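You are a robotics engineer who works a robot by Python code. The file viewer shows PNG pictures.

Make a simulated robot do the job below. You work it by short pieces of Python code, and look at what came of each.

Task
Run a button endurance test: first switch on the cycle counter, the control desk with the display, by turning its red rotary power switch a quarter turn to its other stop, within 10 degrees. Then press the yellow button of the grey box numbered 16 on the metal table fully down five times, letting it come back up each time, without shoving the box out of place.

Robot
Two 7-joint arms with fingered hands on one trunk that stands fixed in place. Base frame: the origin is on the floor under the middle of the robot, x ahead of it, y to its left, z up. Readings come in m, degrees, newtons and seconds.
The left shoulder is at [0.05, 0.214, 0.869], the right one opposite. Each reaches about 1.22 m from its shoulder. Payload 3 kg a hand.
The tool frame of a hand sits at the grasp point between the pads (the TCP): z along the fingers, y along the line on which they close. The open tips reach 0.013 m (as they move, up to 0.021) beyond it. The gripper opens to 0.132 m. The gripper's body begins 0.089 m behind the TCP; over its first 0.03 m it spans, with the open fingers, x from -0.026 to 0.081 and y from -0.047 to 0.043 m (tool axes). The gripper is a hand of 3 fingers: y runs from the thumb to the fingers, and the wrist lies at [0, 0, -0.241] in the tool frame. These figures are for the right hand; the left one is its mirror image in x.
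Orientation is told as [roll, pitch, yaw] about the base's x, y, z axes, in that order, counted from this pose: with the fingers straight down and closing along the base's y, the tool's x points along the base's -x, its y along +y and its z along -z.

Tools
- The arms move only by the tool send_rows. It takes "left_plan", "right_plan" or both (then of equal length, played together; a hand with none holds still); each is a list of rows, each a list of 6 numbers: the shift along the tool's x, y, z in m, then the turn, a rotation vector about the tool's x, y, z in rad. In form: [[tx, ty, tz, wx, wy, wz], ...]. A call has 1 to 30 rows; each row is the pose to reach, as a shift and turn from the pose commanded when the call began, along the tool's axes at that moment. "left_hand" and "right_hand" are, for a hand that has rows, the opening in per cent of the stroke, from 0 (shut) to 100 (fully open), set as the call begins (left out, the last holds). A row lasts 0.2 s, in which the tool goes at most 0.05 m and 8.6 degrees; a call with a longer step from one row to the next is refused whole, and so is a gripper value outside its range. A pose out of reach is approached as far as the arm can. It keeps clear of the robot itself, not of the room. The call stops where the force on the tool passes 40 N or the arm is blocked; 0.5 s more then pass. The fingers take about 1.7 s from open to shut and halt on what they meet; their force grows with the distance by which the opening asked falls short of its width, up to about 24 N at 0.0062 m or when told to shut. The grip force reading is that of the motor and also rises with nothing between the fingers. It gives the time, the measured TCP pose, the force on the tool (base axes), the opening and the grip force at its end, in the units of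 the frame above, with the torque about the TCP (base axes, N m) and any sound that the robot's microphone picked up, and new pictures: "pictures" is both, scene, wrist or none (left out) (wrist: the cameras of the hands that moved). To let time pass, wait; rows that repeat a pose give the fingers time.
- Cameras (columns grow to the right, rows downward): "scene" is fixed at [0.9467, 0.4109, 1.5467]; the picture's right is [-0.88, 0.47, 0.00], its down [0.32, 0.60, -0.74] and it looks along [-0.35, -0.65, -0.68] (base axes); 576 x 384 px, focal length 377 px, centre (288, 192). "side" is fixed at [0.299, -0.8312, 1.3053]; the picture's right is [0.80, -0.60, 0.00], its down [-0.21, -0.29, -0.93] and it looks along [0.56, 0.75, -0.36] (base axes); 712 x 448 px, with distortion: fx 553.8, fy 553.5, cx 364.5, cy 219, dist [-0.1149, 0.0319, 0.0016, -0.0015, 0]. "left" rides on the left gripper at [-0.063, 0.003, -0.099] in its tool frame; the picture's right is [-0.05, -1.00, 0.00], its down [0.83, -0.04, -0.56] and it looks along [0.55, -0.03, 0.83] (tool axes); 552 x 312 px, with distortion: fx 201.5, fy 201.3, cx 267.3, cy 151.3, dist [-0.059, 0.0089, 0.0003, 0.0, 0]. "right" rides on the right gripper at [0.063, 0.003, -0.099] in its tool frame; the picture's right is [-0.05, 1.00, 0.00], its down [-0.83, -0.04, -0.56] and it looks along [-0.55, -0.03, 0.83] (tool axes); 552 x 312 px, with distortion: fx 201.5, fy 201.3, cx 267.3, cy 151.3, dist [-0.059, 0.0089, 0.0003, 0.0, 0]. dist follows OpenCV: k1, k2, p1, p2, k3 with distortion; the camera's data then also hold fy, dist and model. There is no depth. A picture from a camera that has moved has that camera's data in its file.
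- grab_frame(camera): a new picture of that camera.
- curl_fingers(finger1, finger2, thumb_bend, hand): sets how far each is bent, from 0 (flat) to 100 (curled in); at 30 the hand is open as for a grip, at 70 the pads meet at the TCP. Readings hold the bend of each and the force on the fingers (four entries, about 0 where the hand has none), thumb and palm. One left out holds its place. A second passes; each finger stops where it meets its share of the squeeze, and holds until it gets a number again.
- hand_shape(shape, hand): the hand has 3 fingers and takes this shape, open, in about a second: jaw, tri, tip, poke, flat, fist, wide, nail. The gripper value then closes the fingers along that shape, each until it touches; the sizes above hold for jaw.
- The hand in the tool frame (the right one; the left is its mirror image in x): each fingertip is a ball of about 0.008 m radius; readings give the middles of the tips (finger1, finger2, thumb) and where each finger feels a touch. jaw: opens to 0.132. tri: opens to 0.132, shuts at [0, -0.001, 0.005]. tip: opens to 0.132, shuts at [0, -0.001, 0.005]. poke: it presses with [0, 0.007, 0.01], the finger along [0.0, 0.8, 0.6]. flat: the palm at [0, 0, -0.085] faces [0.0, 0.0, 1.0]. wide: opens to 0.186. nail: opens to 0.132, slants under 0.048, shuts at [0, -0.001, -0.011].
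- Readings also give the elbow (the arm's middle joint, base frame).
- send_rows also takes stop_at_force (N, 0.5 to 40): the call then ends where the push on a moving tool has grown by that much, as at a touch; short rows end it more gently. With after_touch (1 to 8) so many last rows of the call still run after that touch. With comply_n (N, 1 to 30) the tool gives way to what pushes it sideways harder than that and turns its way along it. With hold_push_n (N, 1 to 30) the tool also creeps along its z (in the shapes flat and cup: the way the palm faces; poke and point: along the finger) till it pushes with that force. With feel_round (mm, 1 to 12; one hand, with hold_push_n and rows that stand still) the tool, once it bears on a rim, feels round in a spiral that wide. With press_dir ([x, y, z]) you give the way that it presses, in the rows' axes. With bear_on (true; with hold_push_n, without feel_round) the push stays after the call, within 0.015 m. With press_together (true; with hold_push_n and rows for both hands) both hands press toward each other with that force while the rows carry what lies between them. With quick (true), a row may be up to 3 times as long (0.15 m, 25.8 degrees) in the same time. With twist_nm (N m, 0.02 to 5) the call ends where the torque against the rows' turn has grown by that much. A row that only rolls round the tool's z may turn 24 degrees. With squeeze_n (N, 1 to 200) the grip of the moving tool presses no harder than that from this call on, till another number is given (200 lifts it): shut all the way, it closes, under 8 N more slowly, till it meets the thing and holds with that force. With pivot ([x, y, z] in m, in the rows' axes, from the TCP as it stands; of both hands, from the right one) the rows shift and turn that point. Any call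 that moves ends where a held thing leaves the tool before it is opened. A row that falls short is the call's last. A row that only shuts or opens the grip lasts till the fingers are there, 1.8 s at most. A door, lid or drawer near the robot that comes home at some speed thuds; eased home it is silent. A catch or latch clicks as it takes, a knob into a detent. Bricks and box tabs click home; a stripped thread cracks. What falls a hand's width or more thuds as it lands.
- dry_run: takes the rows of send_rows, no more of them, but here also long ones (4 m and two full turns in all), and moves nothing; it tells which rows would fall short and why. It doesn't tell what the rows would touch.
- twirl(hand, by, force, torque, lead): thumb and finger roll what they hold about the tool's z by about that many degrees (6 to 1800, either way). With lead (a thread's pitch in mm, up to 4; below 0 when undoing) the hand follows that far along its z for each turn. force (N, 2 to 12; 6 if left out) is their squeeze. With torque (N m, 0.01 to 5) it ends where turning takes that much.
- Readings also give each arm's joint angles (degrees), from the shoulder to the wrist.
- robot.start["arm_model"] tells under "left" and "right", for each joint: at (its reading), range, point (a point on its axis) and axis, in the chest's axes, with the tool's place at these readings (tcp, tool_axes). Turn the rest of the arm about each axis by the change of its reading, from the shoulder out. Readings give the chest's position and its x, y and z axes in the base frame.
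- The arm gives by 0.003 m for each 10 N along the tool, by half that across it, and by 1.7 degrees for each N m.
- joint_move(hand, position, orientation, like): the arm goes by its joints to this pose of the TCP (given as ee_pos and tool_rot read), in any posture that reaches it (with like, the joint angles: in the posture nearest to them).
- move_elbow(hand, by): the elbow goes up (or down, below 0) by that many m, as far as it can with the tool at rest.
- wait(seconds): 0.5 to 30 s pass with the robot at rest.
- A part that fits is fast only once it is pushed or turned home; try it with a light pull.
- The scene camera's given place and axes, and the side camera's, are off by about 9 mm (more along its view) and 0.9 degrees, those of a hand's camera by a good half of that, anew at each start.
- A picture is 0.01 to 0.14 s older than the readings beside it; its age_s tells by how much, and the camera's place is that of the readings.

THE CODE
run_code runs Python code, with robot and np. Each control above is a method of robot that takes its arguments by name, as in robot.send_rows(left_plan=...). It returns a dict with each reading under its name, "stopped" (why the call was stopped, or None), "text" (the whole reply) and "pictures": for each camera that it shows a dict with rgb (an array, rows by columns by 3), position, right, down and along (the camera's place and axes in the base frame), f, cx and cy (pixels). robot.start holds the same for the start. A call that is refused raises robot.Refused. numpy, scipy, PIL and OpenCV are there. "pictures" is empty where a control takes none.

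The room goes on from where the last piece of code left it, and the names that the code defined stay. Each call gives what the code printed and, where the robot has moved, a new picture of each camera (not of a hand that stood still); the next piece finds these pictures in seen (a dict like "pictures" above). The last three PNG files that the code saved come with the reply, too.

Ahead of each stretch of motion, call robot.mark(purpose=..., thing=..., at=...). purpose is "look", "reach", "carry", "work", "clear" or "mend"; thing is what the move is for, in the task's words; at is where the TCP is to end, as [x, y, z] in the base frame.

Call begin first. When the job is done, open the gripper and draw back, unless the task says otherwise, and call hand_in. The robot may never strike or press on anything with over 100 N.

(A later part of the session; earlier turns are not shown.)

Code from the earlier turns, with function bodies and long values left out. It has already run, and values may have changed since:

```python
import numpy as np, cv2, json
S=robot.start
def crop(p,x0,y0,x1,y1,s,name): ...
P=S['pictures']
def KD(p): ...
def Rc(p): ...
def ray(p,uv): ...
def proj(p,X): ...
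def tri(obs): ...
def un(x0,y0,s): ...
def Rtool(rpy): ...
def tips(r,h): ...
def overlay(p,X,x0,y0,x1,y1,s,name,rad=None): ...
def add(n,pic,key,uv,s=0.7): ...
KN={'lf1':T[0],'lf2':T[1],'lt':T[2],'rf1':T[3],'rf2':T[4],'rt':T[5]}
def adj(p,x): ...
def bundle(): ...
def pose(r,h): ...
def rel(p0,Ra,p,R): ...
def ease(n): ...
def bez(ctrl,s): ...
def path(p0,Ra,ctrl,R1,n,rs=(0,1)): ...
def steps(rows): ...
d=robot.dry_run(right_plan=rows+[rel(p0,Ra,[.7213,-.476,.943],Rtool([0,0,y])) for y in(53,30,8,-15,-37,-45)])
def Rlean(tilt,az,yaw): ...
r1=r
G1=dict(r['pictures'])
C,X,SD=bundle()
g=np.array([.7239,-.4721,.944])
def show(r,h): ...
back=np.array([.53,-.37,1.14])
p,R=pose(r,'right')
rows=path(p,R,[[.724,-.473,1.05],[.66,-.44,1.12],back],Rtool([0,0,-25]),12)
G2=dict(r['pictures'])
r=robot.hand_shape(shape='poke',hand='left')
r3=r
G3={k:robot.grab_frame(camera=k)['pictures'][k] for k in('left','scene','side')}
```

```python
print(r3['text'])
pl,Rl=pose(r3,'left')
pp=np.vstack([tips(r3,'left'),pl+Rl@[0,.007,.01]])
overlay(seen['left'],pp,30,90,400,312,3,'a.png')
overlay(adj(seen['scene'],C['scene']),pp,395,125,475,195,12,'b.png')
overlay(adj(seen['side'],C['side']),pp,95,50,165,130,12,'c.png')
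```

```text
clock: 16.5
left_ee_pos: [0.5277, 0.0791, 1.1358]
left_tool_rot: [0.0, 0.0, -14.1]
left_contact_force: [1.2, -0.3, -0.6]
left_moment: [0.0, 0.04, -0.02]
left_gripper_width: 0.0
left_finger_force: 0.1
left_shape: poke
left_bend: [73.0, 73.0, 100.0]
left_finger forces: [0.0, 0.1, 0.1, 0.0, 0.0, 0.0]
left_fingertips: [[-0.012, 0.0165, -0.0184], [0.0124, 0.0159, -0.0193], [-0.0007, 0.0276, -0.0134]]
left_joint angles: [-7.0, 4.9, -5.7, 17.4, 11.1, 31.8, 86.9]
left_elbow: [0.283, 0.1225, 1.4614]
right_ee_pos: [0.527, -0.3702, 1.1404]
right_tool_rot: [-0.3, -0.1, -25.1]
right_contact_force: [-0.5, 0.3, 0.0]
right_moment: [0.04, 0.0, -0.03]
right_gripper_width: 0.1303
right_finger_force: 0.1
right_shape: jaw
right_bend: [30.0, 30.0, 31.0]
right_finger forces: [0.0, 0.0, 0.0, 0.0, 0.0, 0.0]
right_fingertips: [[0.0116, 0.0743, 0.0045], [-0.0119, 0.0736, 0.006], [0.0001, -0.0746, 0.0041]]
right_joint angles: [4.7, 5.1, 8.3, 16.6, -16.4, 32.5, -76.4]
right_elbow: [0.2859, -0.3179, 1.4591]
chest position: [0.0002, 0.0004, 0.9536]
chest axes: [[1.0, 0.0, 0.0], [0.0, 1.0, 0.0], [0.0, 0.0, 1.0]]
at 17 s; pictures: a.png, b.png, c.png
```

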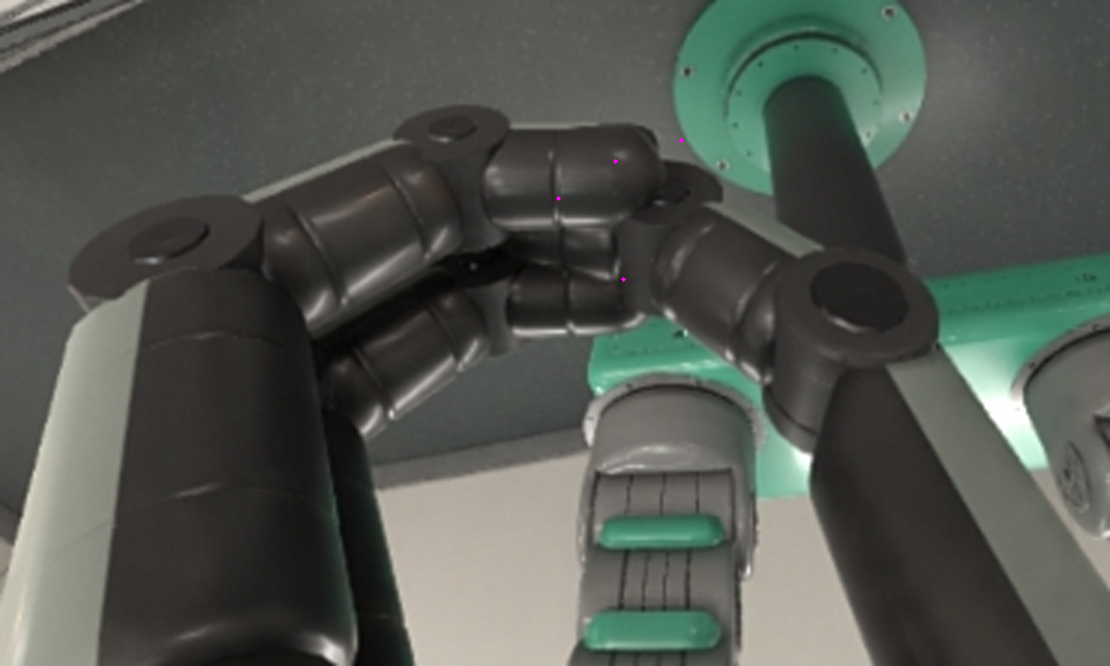

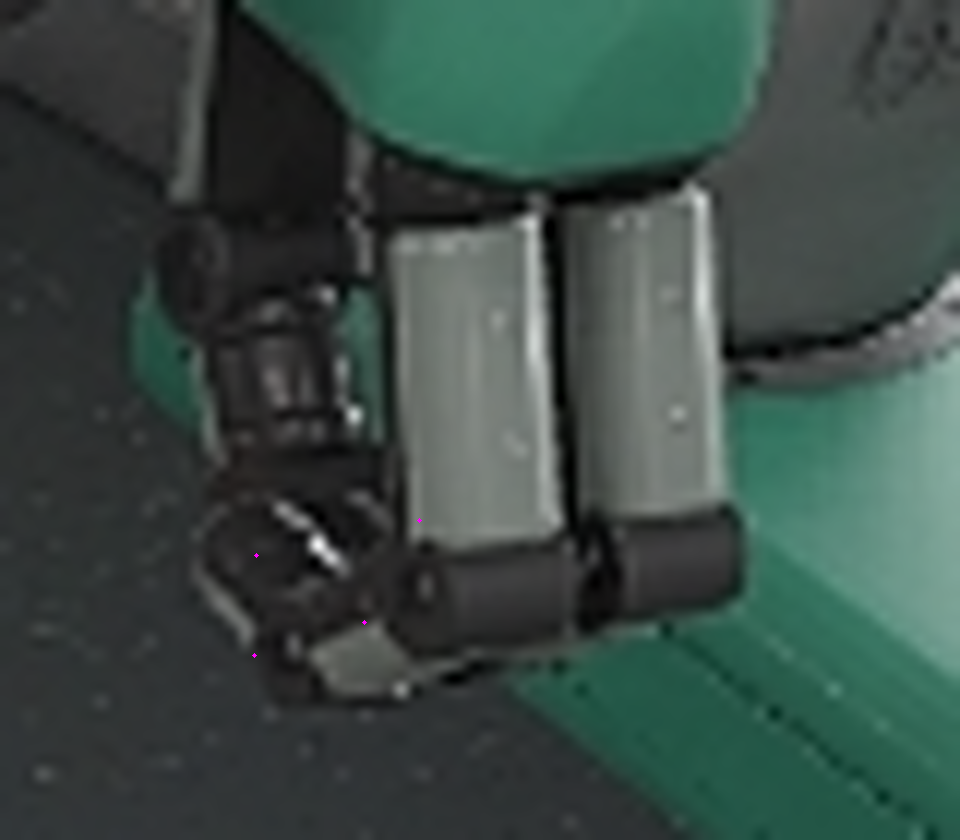

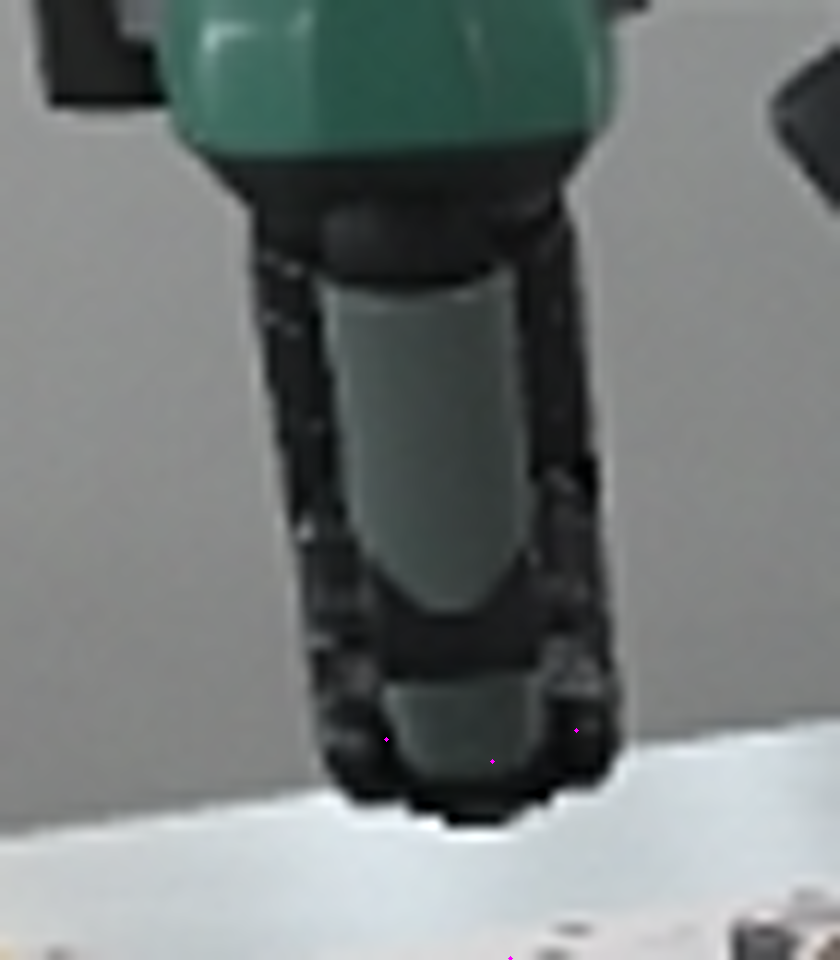

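```python
q=robot.grab_frame(camera='left');print(q['text'])
print(robot.dry_run(left_plan=[[0]*6])['text']);print(tips(r3,'left'))
crop(q['pictures']['left'],130,110,330,230,6,'a.png')
```

```text
taken
every row is in reach
left fingertips at the last pose, as now bent (base frame): [[0.543, 0.091, 1.155], [0.52, 0.097, 1.155], [0.534, 0.106, 1.15]]
[[0.5434 0.0922 1.1542]
 [0.5195 0.0975 1.1551]
 [0.5351 0.1057 1.1492]]
at 17 s; pictures: scene, side, a.png
```

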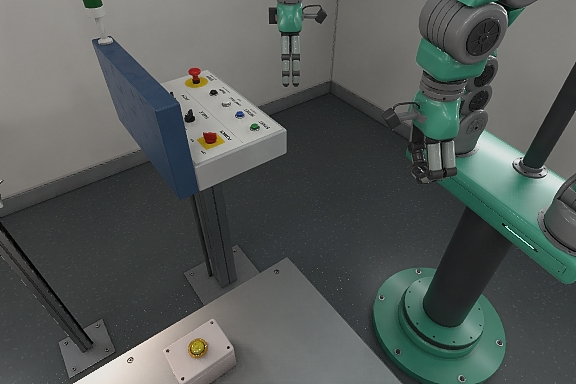

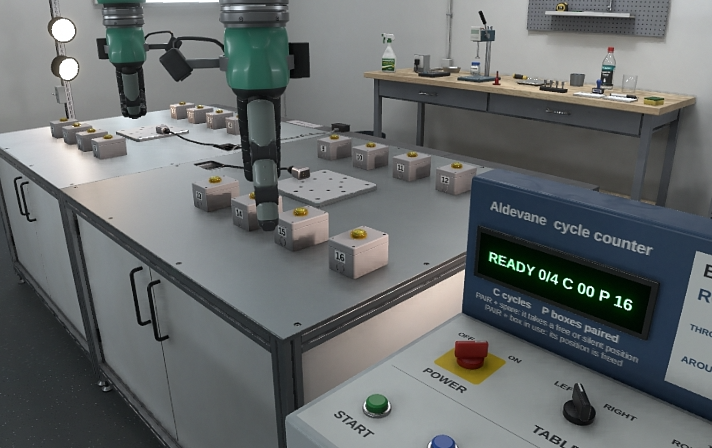

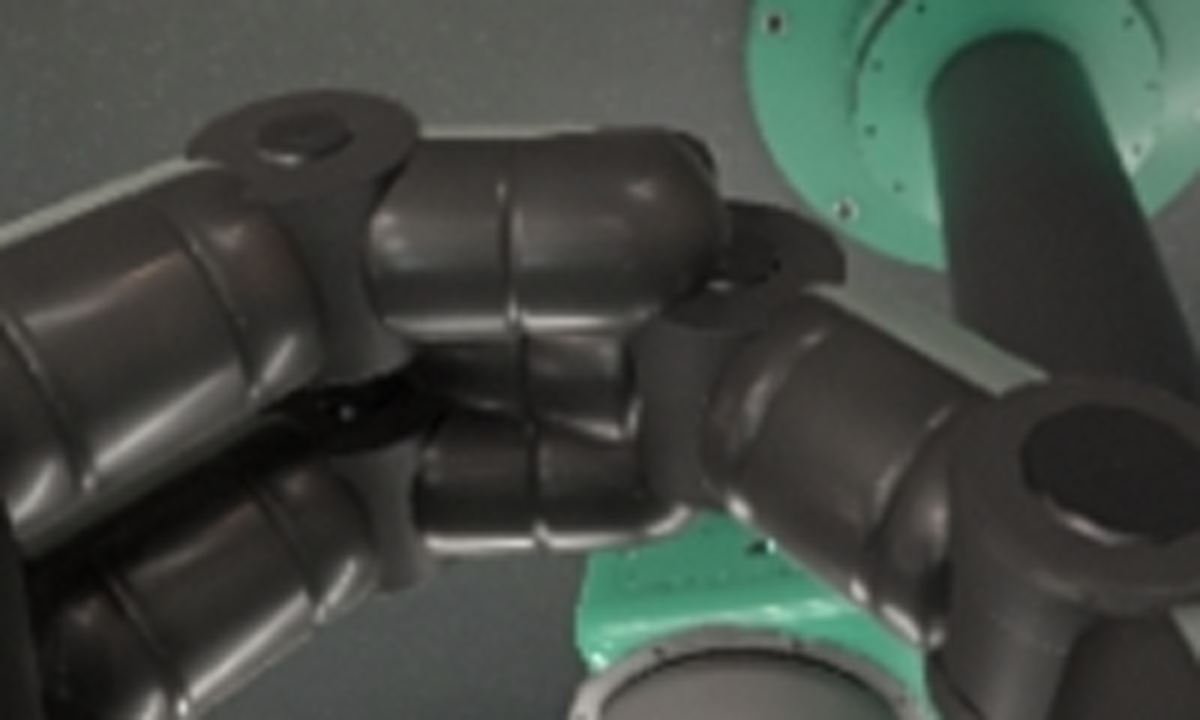

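```python
def intool(pic,r,h,uv,x):
    p,R=pose(r,h);o,d=ray(pic,uv);o=R.T@(o-p);d=R.T@d
    return o+d*(x-o[0])/d[0]
for nm,pic,rr,h,x,uvs in [('L30 thumb',P['left'],S,'left',-.011,[(433,206),(411,159)]),('L30 fing',P['left'],S,'left',-.022,[(80,172),(112,124)]),
  ('R56 thumb',adj(G1['right'],C['right']),r1,'right',.011,[(127,188),(189,146)]),('R56 fing',adj(G1['right'],C['right']),r1,'right',.022,[(401,155),(350,120)]),
  ('L100 thumb',q['pictures']['left'],r3,'left',-.011,[(316,188),(254,153)]),('Lhook',q['pictures']['left'],r3,'left',-.022,[(86,168),(180,132)])]:
    print(nm,[intool(pic,rr,h,uv,x) for uv in uvs])
d2=un(440,90,9);d3=un(280,230,10)
for n,uv in {'s16a':(382,413),'s16d':(641,290),'s16c':(646,531),'s16b':(404,637)}.items(): print(n,proj(adj(G2['right'],C['right']),X[n])[0],d2(*uv))
for n,uv in {'s16a':(497,440),'s16c':(378,615),'s16b':(237,555)}.items(): print(n,proj(adj(G1['right'],C['right']),X[n])[0],d3(*uv))
```

```text
L30 thumb [array([-0.011 , -0.0585, -0.0534]), array([-0.011 , -0.0681, -0.024 ])]
L30 fing [array([-0.022 ,  0.0587, -0.0548]), array([-0.022 ,  0.0692, -0.0228])]
R56 thumb [array([ 0.011 , -0.056 , -0.0491]), array([ 0.011 , -0.0396, -0.0183])]
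R56 fing [array([ 0.022 ,  0.0518, -0.0474]), array([ 0.022 ,  0.043 , -0.0169])]
L100 thumb [array([-0.011 , -0.0171, -0.0457]), array([-0.011 ,  0.007 , -0.0245])]
Lhook [array([-0.022 ,  0.0583, -0.0528]), array([-0.022 ,  0.0374, -0.0276])]
s16a [482.1093 134.6334] (482.0, 135.44444444444446)
s16d [510.9554 120.8562] (510.77777777777777, 121.77777777777777)
s16c [511.236  147.7838] (511.3333333333333, 148.55555555555554)
s16b [484.6348 159.3548] (484.44444444444446, 160.33333333333331)
s16a [328.7932 272.1508] (329.25, 273.55)
s16c [316.9979 289.4546] (317.35, 291.05)
s16b [303.0437 283.6591] (303.25, 285.05)
at 17 s; pictures: none, as the robot has not moved
```

```python
for n,uv in {'s16a':(382,413),'s16d':(641,290),'s16c':(646,531),'s16b':(404,637)}.items(): add(n,G2['right'],'right',d2(*uv),.6)
for n,uv in {'s16a':(497,440),'s16c':(378,615),'s16b':(237,555)}.items(): add(n,G1['right'],'right',d3(*uv),.6)
add('b16',G1['right'],'right',d3(446,592),1.0)
C,X,SD=bundle()
print([ (k,X[k]) for k in X if '16' in k], np.mean([X['s16'+k] for k in 'abcd'],0))
robot.mark(purpose="reach",thing="yellow button of box 16",at=[.93,.05,.92])
r=robot.curl_fingers(finger1=100,finger2=100,hand='left')
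show(r,'left');r4=r
```

```text
res blue right [0.0865 1.4278]
res green scene [0.2607 0.9537]
res lf2 side [0.6112 2.0007]
res lt side [-0.66   -1.7772]
[('s16a', array([0.9049, 0.0139, 0.851 ])), ('s16b', array([0.9965, 0.0287, 0.8506])), ('s16c', array([0.9866, 0.0903, 0.8514])), ('s16d', array([0.895 , 0.0754, 0.8507])), ('b16', array([0.9456, 0.0537, 0.865 ]))] [0.9458 0.0521 0.8509]
{'stopped': None, 'clock': 17.8, 'left_ee_pos': [0.5277, 0.0791, 1.1358], 'left_tool_rot': [0.0, 0.0, -14.1], 'left_contact_force': [-0.5, -1.4, 0.3], 'left_mean force': [-0.17, 0.24, 0.18], 'left_moment': [0.02, -0.01, 0.01], 'left_gripper_width': 0.0034, 'left_finger_force': 0.1, 'left_shape': 'fingers', 'left_bend': [76.0, 76.0, 100.0], 'left_finger forces': [0.0, 0.0, 0.1, 0.1, 0.1, 0.0], 'left_fingertips': [[-0.0121, 0.0049, -0.0124], [0.0118, 0.0054, -0.0129], [-0.0004, 0.0184, -0.008]], 'left_joint angles': [-7.0, 4.9, -5.7, 17.4, 11.1, 31.8, 86.9], 'left_elbow': [0.283, 0.1225, 1.4614]}
at 18 s; pictures: scene, left, side
```

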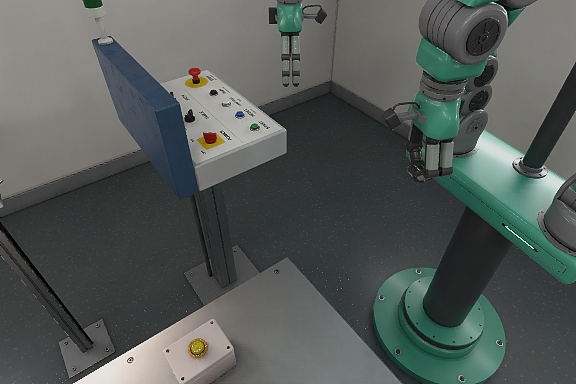

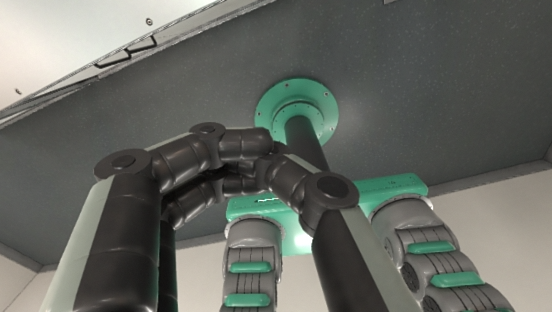

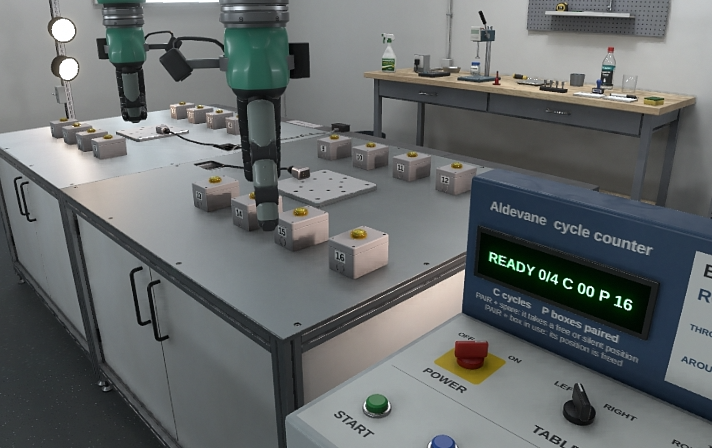

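```python
print(robot.dry_run(left_plan=[[0]*6])['text']);print(tips(r4,'left'))
q=robot.grab_frame(camera='left')['pictures']['left']
overlay(q,tips(r4,'left'),80,105,370,240,4,'a.png')
overlay(adj(seen['scene'],C['scene']),tips(r4,'left'),395,125,475,195,12,'b.png')
for nm,x,uvs in [('thumb',-.010,[(331,187),(277,150)]),('fing',-.021,[(123,161),(207,128)])]:
    print(nm,[intool(q,r4,'left',uv,x) for uv in uvs])
```

```text
every row is in reach
left fingertips at the last pose, as now bent (base frame): [[0.54, 0.081, 1.149], [0.517, 0.087, 1.149], [0.532, 0.096, 1.144]]
[[0.5406 0.0809 1.1482]
 [0.5176 0.0872 1.1487]
 [0.5326 0.0968 1.1438]]
thumb [array([-0.01  , -0.0235, -0.0439]), array([-0.01  , -0.0037, -0.0197])]
fing [array([-0.021 ,  0.05  , -0.0471]), array([-0.021 ,  0.028 , -0.0212])]
at 18 s; pictures: scene, side, a.png, b.png
```

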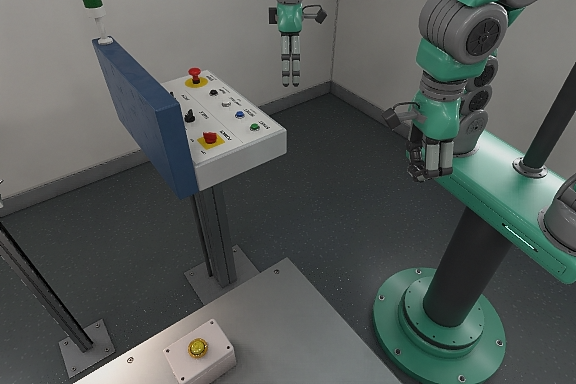

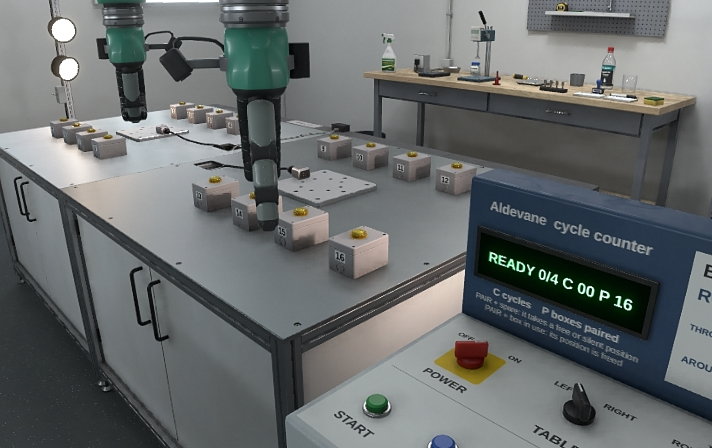

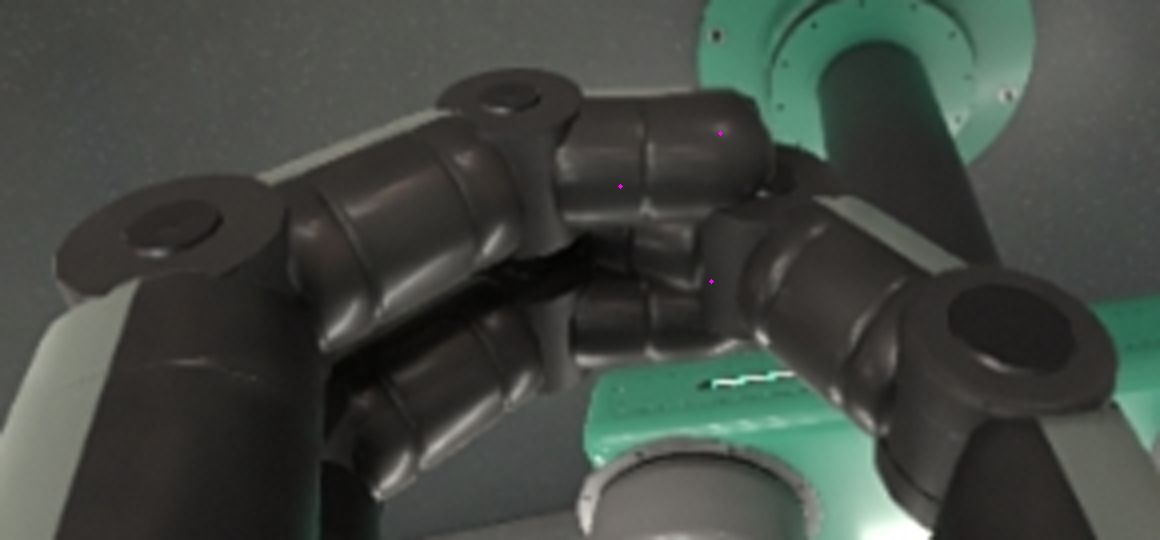

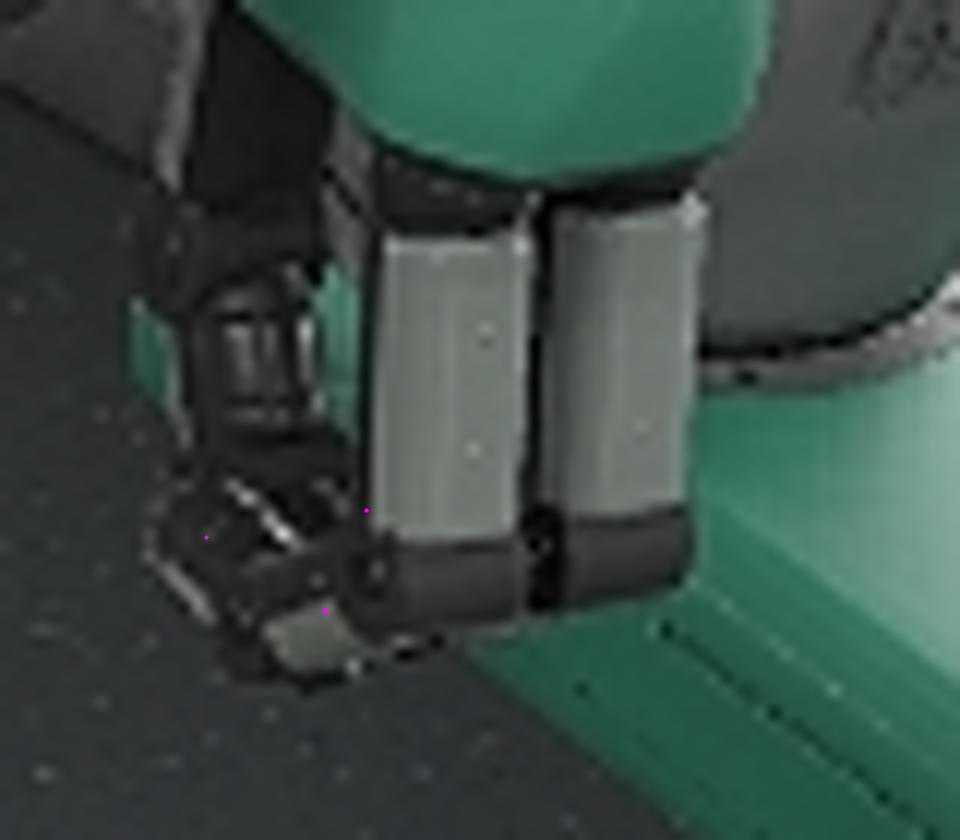

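```python
btn=np.array([.9458,.0523,.865])
tipT=np.array([0,-.0745,.004])
pl,Rl=pose(r4,'left')
for tilt in(36,40,44,48,52):
  for az,yaw in((-10,-100),(-10,-80)):
    R=Rlean(tilt,az,yaw)
    tg=[btn+[0,0,.008+dz]-R@tipT for dz in(.04,.01,-.015)]
    t=robot.dry_run(left_plan=[rel(pl,Rl,x,R) for x in tg])['text'].split('\n')[0]
    print(tilt,yaw,tg[1],'distal',R@[0,-.23,.97],t[:200])
```

```text
36 -100 [1.0028 0.0422 0.93  ] distal [ 0.3782 -0.0667 -0.9199] left hand would fall short: row 1 (row 1: the arm can't take that pose from this posture; short by 0.013 m and 2.0 degrees; another posture of the arm reaches the last pose)
36 -80 [1.0037 0.068  0.9274] distal [ 0.3756 -0.1461 -0.9118] left hand would fall short: row 1 (row 1: the arm can't take that pose from this posture; short by 0.007 m and 1.0 degrees; another posture of the arm reaches the last pose)
40 -100 [0.9995 0.0428 0.934 ] distal [ 0.4405 -0.0777 -0.8909] every row is in reach
40 -80 [1.0005 0.0685 0.9311] distal [ 0.4373 -0.157  -0.882 ] every row is in reach
44 -100 [0.9958 0.0435 0.9376] distal [ 0.5006 -0.0883 -0.8575] every row is in reach
44 -80 [0.9971 0.0691 0.9345] distal [ 0.4968 -0.1675 -0.8479] every row is in reach
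48 -100 [0.992  0.0442 0.941 ] distal [ 0.5583 -0.0984 -0.82  ] every row is in reach
48 -80 [0.9934 0.0698 0.9377] distal [ 0.5538 -0.1775 -0.8097] every row is in reach
52 -100 [0.9879 0.0449 0.9442] distal [ 0.6133 -0.1081 -0.7784] every row is in reach
52 -80 [0.9896 0.0705 0.9406] distal [ 0.6081 -0.1871 -0.7675] every row is in reach
at 18 s; pictures: scene, side
```

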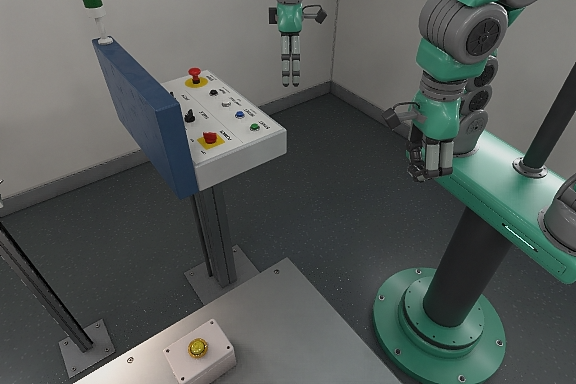

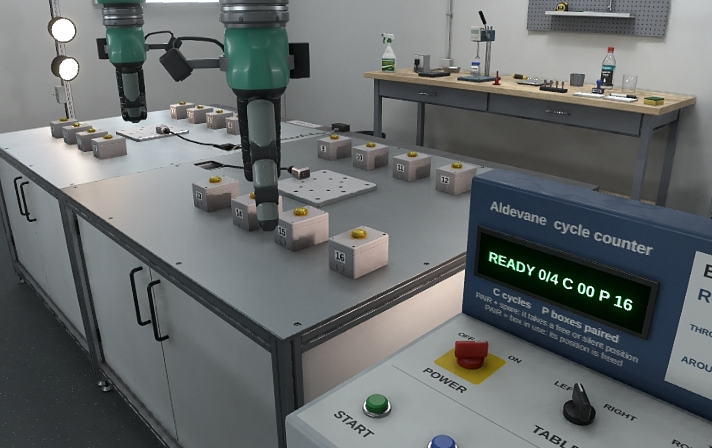

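```python
Rp=Rlean(43,-10,-100)
robot.mark(purpose="mend",thing="yellow button of box 16",at=pl.tolist())
r=robot.curl_fingers(thumb_bend=30,hand='left')
show(r,'left')
tipT=np.array(r['left_fingertips'][2])
assert tipT[1]<-.06
hov=btn+[0,0,.008+.025]-Rp@tipT
pl,Rl=pose(r,'left')
rows=path(pl,Rl,[[.90,.05,1.10],hov],Rp,18,rs=(0,.95))
print(steps(rows));d=robot.dry_run(left_plan=rows)['text'];print(d)
if d.startswith('every'):
    robot.mark(purpose="reach",thing="yellow button of box 16",at=hov.tolist())
    r=robot.send_rows(left_plan=rows,pictures='both');show(r,'left');r5=r
    G5={k:robot.grab_frame(camera=k)['pictures'][k] for k in('left','scene','side','right')}
    T5=tips(r5,'left');print(T5,hov)
    pp=np.vstack([T5[2],btn]+[X['s16'+k] for k in 'abcd'])
    overlay(G5['left'],pp,320,60,500,240,6,'a.png')
    overlay(adj(G5['scene'],C['scene']),pp,150,290,260,384,9,'b.png')
    overlay(adj(G5['side'],C['side']),pp,310,180,410,280,9,'c.png')
```

```text
{'stopped': None, 'clock': 19.1, 'left_ee_pos': [0.5277, 0.0791, 1.1358], 'left_tool_rot': [0.0, 0.0, -14.1], 'left_contact_force': [-0.8, -0.1, 0.2], 'left_mean force': [-0.25, 0.21, 0.32], 'left_moment': [-0.02, -0.02, 0.01], 'left_gripper_width': 0.0034, 'left_finger_force': 0.0, 'left_shape': 'fingers', 'left_bend': [81.0, 81.0, 82.0], 'left_finger forces': [0.0, 0.0, 0.1, 0.0, 0.0, 0.0], 'left_fingertips': [[-0.0115, -0.0068, -0.0121], [0.0116, -0.0067, -0.0117], [-0.0002, 0.0064, -0.0056]], 'left_joint angles': [-7.0, 4.9, -5.7, 17.4, 11.1, 31.8, 86.9], 'left_elbow': [0.283, 0.1225, 1.4614]}
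Traceback (most recent call last):
  File "code20", line 7, in <module>
    assert tipT[1]<-.06
           ^^^^^^^^^^^^
AssertionError
at 19 s; pictures: scene, side
```

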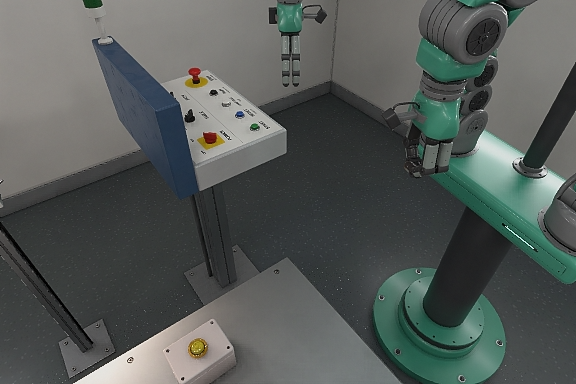

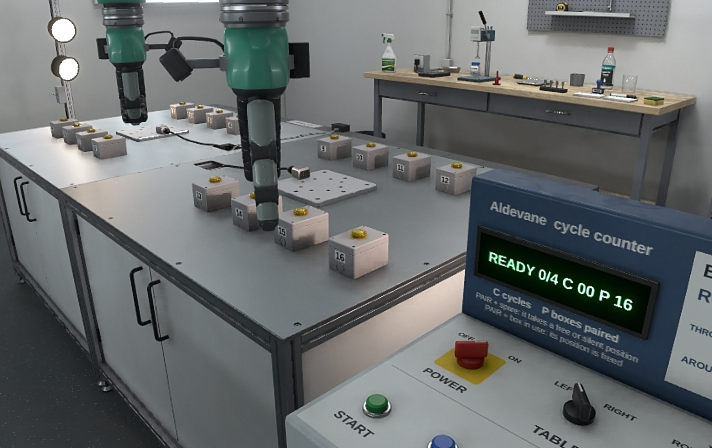

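```python
print(robot.dry_run(left_plan=[[0]*6])['text']);print(tips(r,'left'))
q=robot.grab_frame(camera='left')['pictures']['left']
overlay(q,tips(r,'left'),110,95,400,240,4,'a.png')
```

```text
every row is in reach
left fingertips at the last pose, as now bent (base frame): [[0.537, 0.069, 1.148], [0.514, 0.075, 1.148], [0.529, 0.085, 1.142]]
[[0.5372 0.0697 1.1479]
 [0.5148 0.0754 1.1475]
 [0.5295 0.0853 1.1414]]
at 19 s; pictures: scene, side, a.png
```

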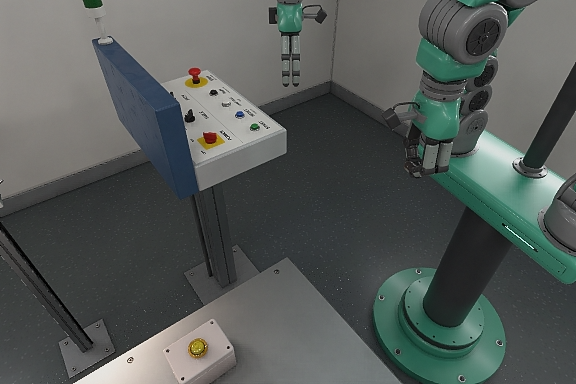

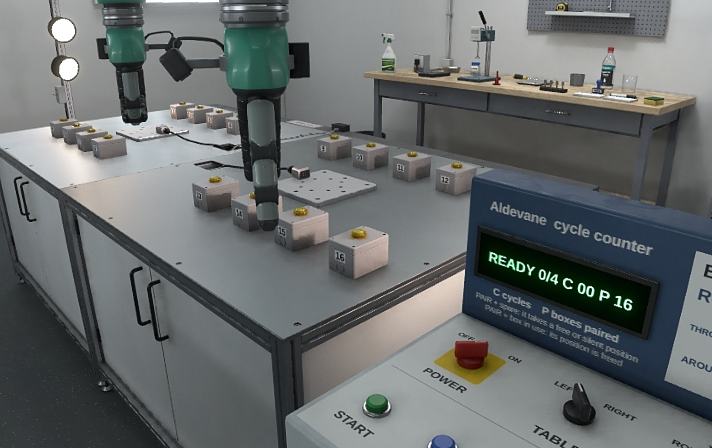

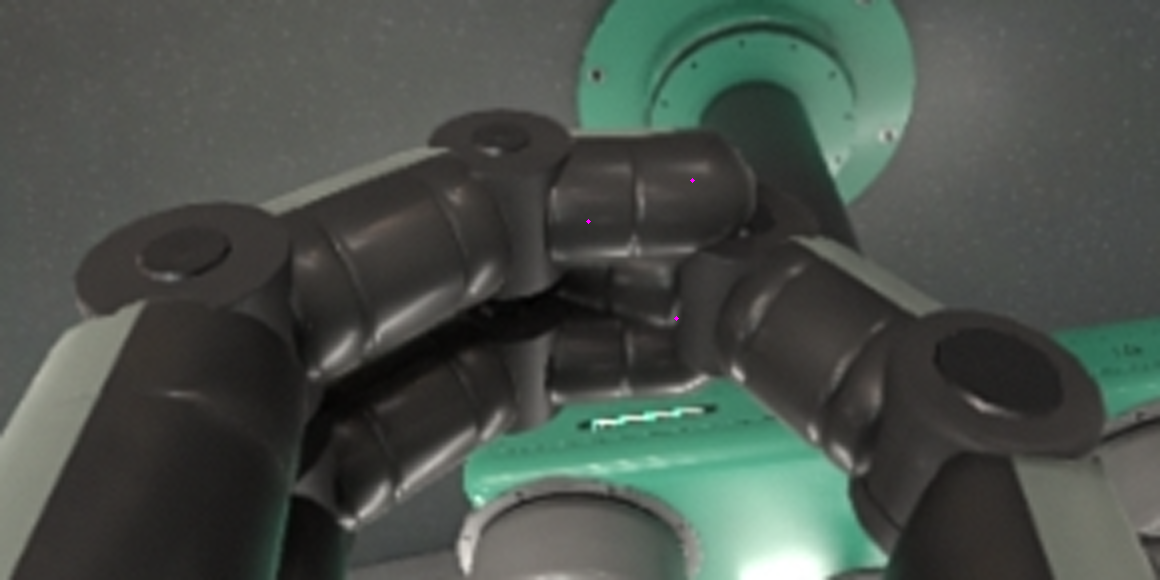

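```python
robot.mark(purpose="mend",thing="yellow button of box 16",at=pl.tolist())
r=robot.hand_shape(shape='jaw',hand='left')
show(r,'left')
tipT=np.array(r['left_fingertips'][2])
assert tipT[1]<-.06
hov=btn+[0,0,.008+.025]-Rp@tipT
pl,Rl=pose(r,'left')
rows=path(pl,Rl,[[.90,.05,1.10],hov],Rp,18,rs=(0,.95))
print(steps(rows));d=robot.dry_run(left_plan=rows)['text'];print(d)
if d.startswith('every'):
    robot.mark(purpose="reach",thing="yellow button of box 16",at=hov.tolist())
    r=robot.send_rows(left_plan=rows,pictures='both');show(r,'left');r5=r
    G5={k:robot.grab_frame(camera=k)['pictures'][k] for k in('left','scene','side','right')}
    T5=tips(r5,'left');print(T5,hov)
    pp=np.vstack([T5[2],btn]+[X['s16'+k] for k in 'abcd'])
    overlay(G5['left'],pp,320,60,500,240,6,'a.png')
    overlay(adj(G5['scene'],C['scene']),pp,150,290,260,384,9,'b.png')
    overlay(adj(G5['side'],C['side']),pp,310,180,410,280,9,'c.png')
```

```text
{'stopped': None, 'clock': 20.0, 'left_ee_pos': [0.5277, 0.0791, 1.1358], 'left_tool_rot': [0.0, 0.0, -14.1], 'left_contact_force': [-0.2, 0.5, -0.3], 'left_moment': [-0.01, -0.02, 0.0], 'left_gripper_width': 0.131, 'left_finger_force': 0.0, 'left_shape': 'jaw', 'left_bend': [32.0, 32.0, 31.0], 'left_finger forces': [0.0, 0.0, 0.1, 0.0, 0.0, 0.0], 'left_fingertips': [[-0.0126, 0.0712, 0.0069], [0.0124, 0.0708, 0.006], [-0.0004, -0.0711, 0.0057]], 'left_joint angles': [-7.0, 4.9, -5.7, 17.4, 11.1, 31.8, 86.9], 'left_elbow': [0.283, 0.1225, 1.4614]}
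(np.float64(0.04246338463860786), np.float64(7.675349866573077))
every row is in reach
left fingertips at the last pose, as now bent (base frame): [[1.046, 0.022, 0.995], [1.05, 0.046, 0.995], [0.946, 0.052, 0.898]]
{'stopped': None, 'clock': 24.1, 'left_ee_pos': [0.9918, 0.0442, 0.951], 'left_tool_rot': [43.1, -0.1, -99.8], 'left_contact_force': [0.3, 0.6, 0.1], 'left_moment': [-0.02, 0.01, -0.03], 'left_gripper_width': 0.1311, 'left_finger_force': 0.0, 'left_shape': 'jaw', 'left_bend': [30.0, 30.0, 30.0], 'left_finger forces': [0.0, 0.1, 0.0, 0.1, 0.0, 0.0], 'left_fingertips': [[-0.0119, 0.0737, 0.0053], [0.0122, 0.0737, 0.0042], [0.0, -0.0757, 0.0045]], 'left_joint angles': [5.6, 23.2, -10.8, 5.0, 3.0, 15.5, 6.7], 'left_elbow': [0.5603, 0.1393, 1.1907], "left joints allow a turn about the tool's z of": [180.0, -180.0]}
[[1.0464 0.0228 0.9975]
 [1.0497 0.0467 0.9983]
 [0.9403 0.053  0.896 ]] [0.9933 0.0443 0.9507]
at 24 s; pictures: scene, left, side, a.png, b.png, c.png
```

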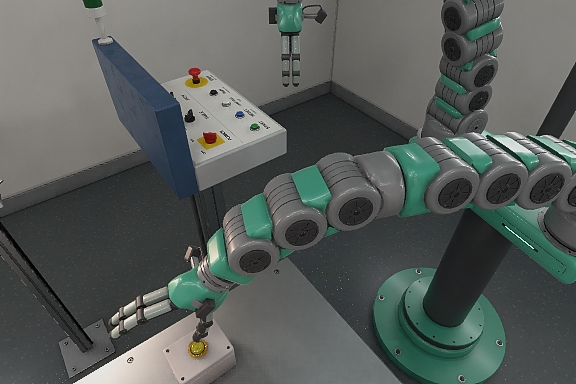

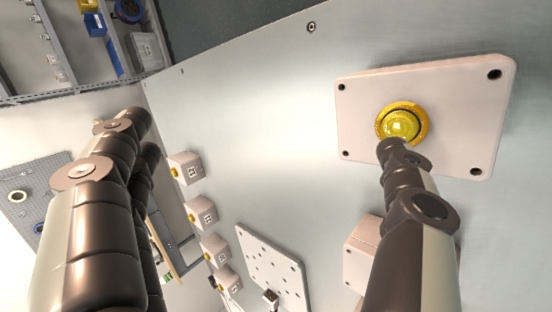

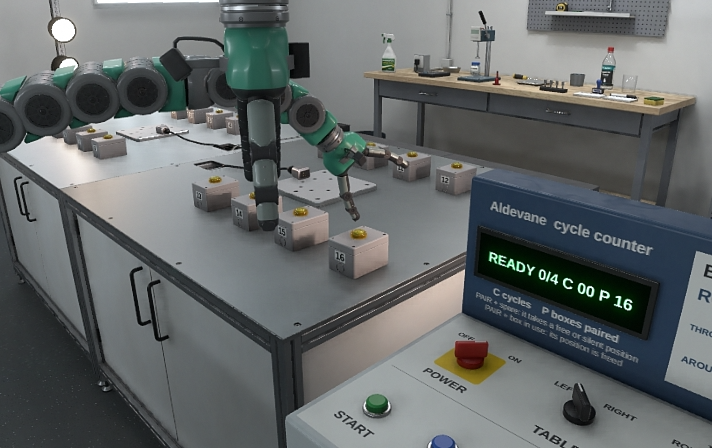

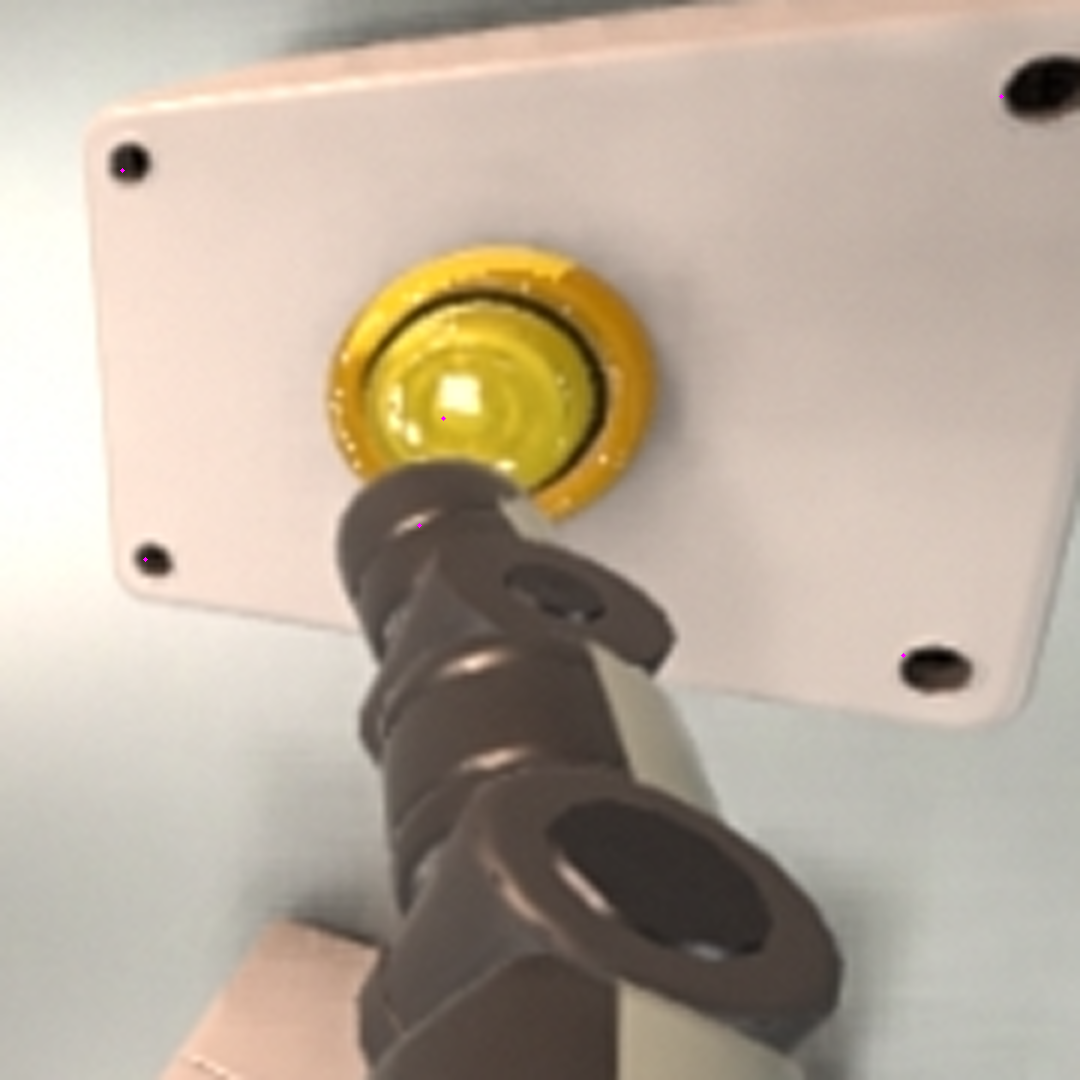

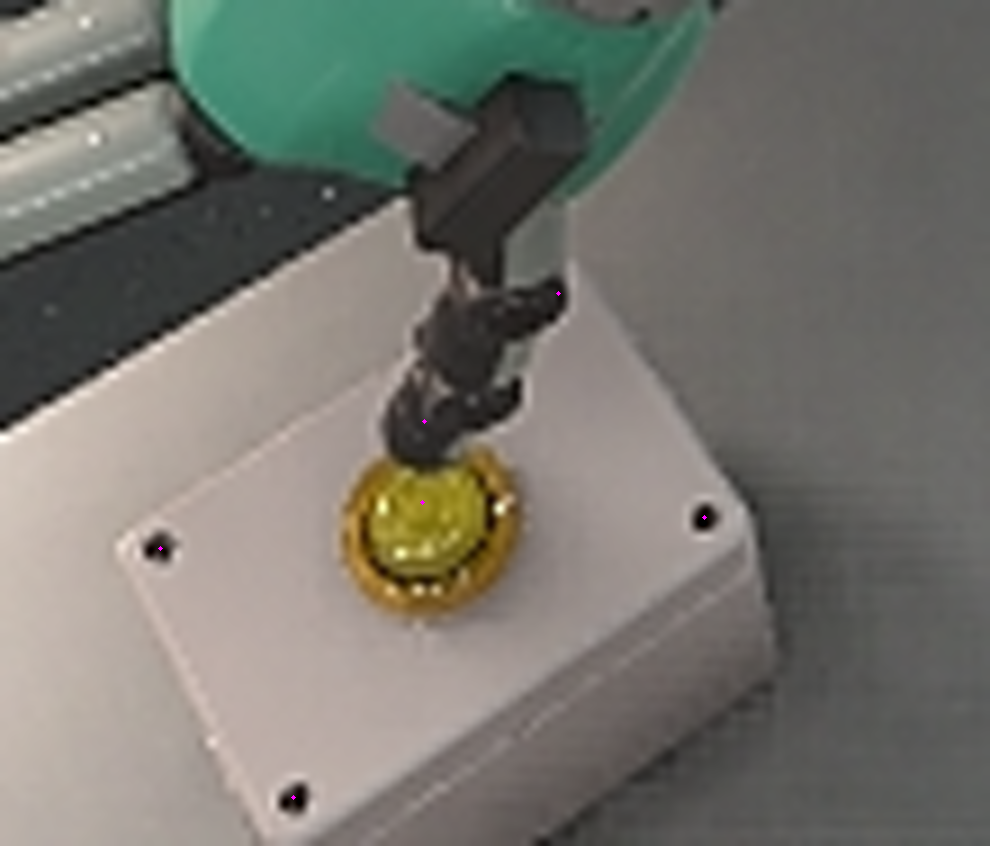

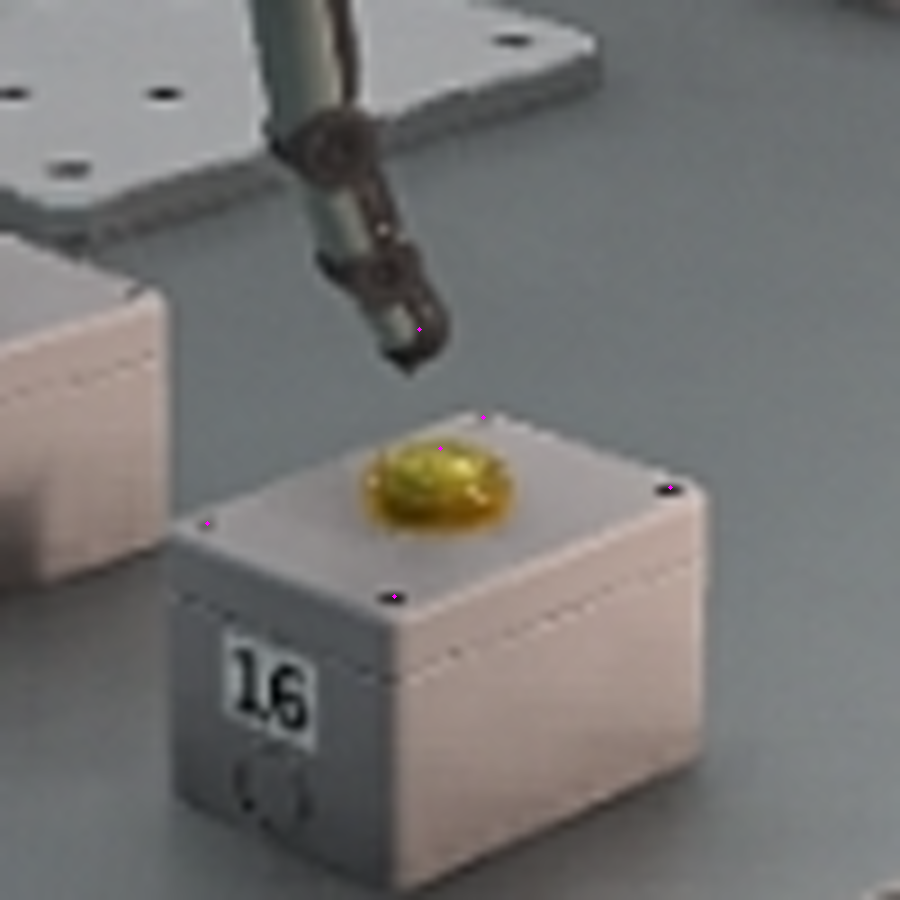

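```python
d5=un(320,60,6)
for n,uv in {'s16a':(1047,88),'s16d':(936,668),'s16c':(152,560),'s16b':(129,162)}.items(): add(n,G5['left'],'left',d5(*uv),.7)
KN['t5']=T5[2]
add('t5',G5['left'],'left',d5(432,535),2.0);add('t5',G5['scene'],'scene',un(150,290,9)(424,428),.7);add('t5',G5['side'],'side',un(310,180,9)(415,328),.7)
C,X,SD=bundle()
cb=np.mean([X['s16'+k] for k in 'abcd'],0);print(cb,X['b16'])
p,R=pose(r5,'left')
tgt=np.array([cb[0]+.001,cb[1],0])
off=np.r_[(tgt-T5[2])[:2],0];print(off)
def vrow(R,v): return [float(x) for x in np.r_[R.T@np.array(v,float),0,0,0]]
robot.mark(purpose="reach",thing="yellow button of box 16",at=(p+off+[0,0,-.015]).tolist())
r=robot.send_rows(left_plan=[vrow(R,off*f+[0,0,-z]) for f,z in((.5,.004),(.9,.010),(1,.015))])
show(r,'left');r6=r;print(tips(r,'left')[2])
p,R=pose(r6,'left')
robot.mark(purpose="work",thing="yellow button of box 16",at=(p+[0,0,-.012]).tolist())
r=robot.send_rows(left_plan=[vrow(R,[0,0,-.0012*i]) for i in range(1,21)],stop_at_force=12,pictures='both')
show(r,'left');r7=r;print(tips(r,'left')[2])
G7={k:robot.grab_frame(camera=k)['pictures'][k] for k in('left','scene','side','right')}
crop(G7['left'],320,60,500,240,6,'a.png')
crop(G7['side'],310,180,410,280,9,'c.png')
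```

```text
res blue right [0.0809 1.4534]
res green scene [0.2378 0.9957]
res lf2 side [0.4874 1.967 ]
res lt side [-0.7577 -1.7895]
res green right [ 1.2378 -2.3563]
[0.9454 0.0513 0.8514] [0.9453 0.0529 0.8655]
[ 0.0061 -0.0017  0.    ]
{'stopped': None, 'clock': 25.0, 'left_ee_pos': [0.9985, 0.0423, 0.9362], 'left_tool_rot': [43.2, -0.1, -99.8], 'left_contact_force': [-0.4, 0.6, 0.2], 'left_moment': [-0.02, -0.03, 0.0], 'left_gripper_width': 0.1311, 'left_finger_force': 0.1, 'left_shape': 'jaw', 'left_bend': [30.0, 30.0, 30.0], 'left_finger forces': [0.1, 0.0, 0.0, 0.1, 0.0, 0.0], 'left_fingertips': [[-0.0119, 0.0737, 0.0053], [0.0122, 0.0737, 0.0042], [0.0, -0.0757, 0.0045]], 'left_joint angles': [5.1, 24.1, -10.6, 4.1, 1.4, 15.7, 7.3], 'left_elbow': [0.5659, 0.1359, 1.1711], "left joints allow a turn about the tool's z of": [180.0, -180.0]}
[0.9471 0.0511 0.8811]
{'stopped': "stopped in row 17 (left hand): the force on the tool changed by as much as was asked; the commanded pose now lies on the row's line, as far along as the tool got", 'clock': 28.9, 'left_ee_pos': [0.9997, 0.0413, 0.9253], 'left_tool_rot': [42.4, -0.2, -99.7], 'left_contact_force': [1.0, -0.5, 2.7], 'left_moment': [0.03, 0.05, 0.01], 'left_gripper_width': 0.1315, 'left_finger_force': 0.0, 'left_shape': 'jaw', 'left_bend': [30.0, 30.0, 27.0], 'left_finger forces': [0.0, 0.0, 0.0, 0.0, 2.6, 0.0], 'left_fingertips': [[-0.0119, 0.0737, 0.0053], [0.0122, 0.0737, 0.0042], [0.0002, -0.0761, 0.0045]], 'left_touch': [None, None, [0.0018, -0.0846, 0.0097]], 'left_joint angles': [4.9, 24.5, -10.4, 3.9, 1.1, 15.9, 7.3], 'left_elbow': [0.5701, 0.1377, 1.165], "left joints allow a turn about the tool's z of": [180.0, -180.0], 'stopped in row 17 (left hand)': "the force on the tool changed by as much as was asked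; the commanded pose now lies on the row's line, as far along as the tool got"}
[0.9473 0.0503 0.8707]
at 29 s; pictures: scene, left, side, a.png, c.png
```

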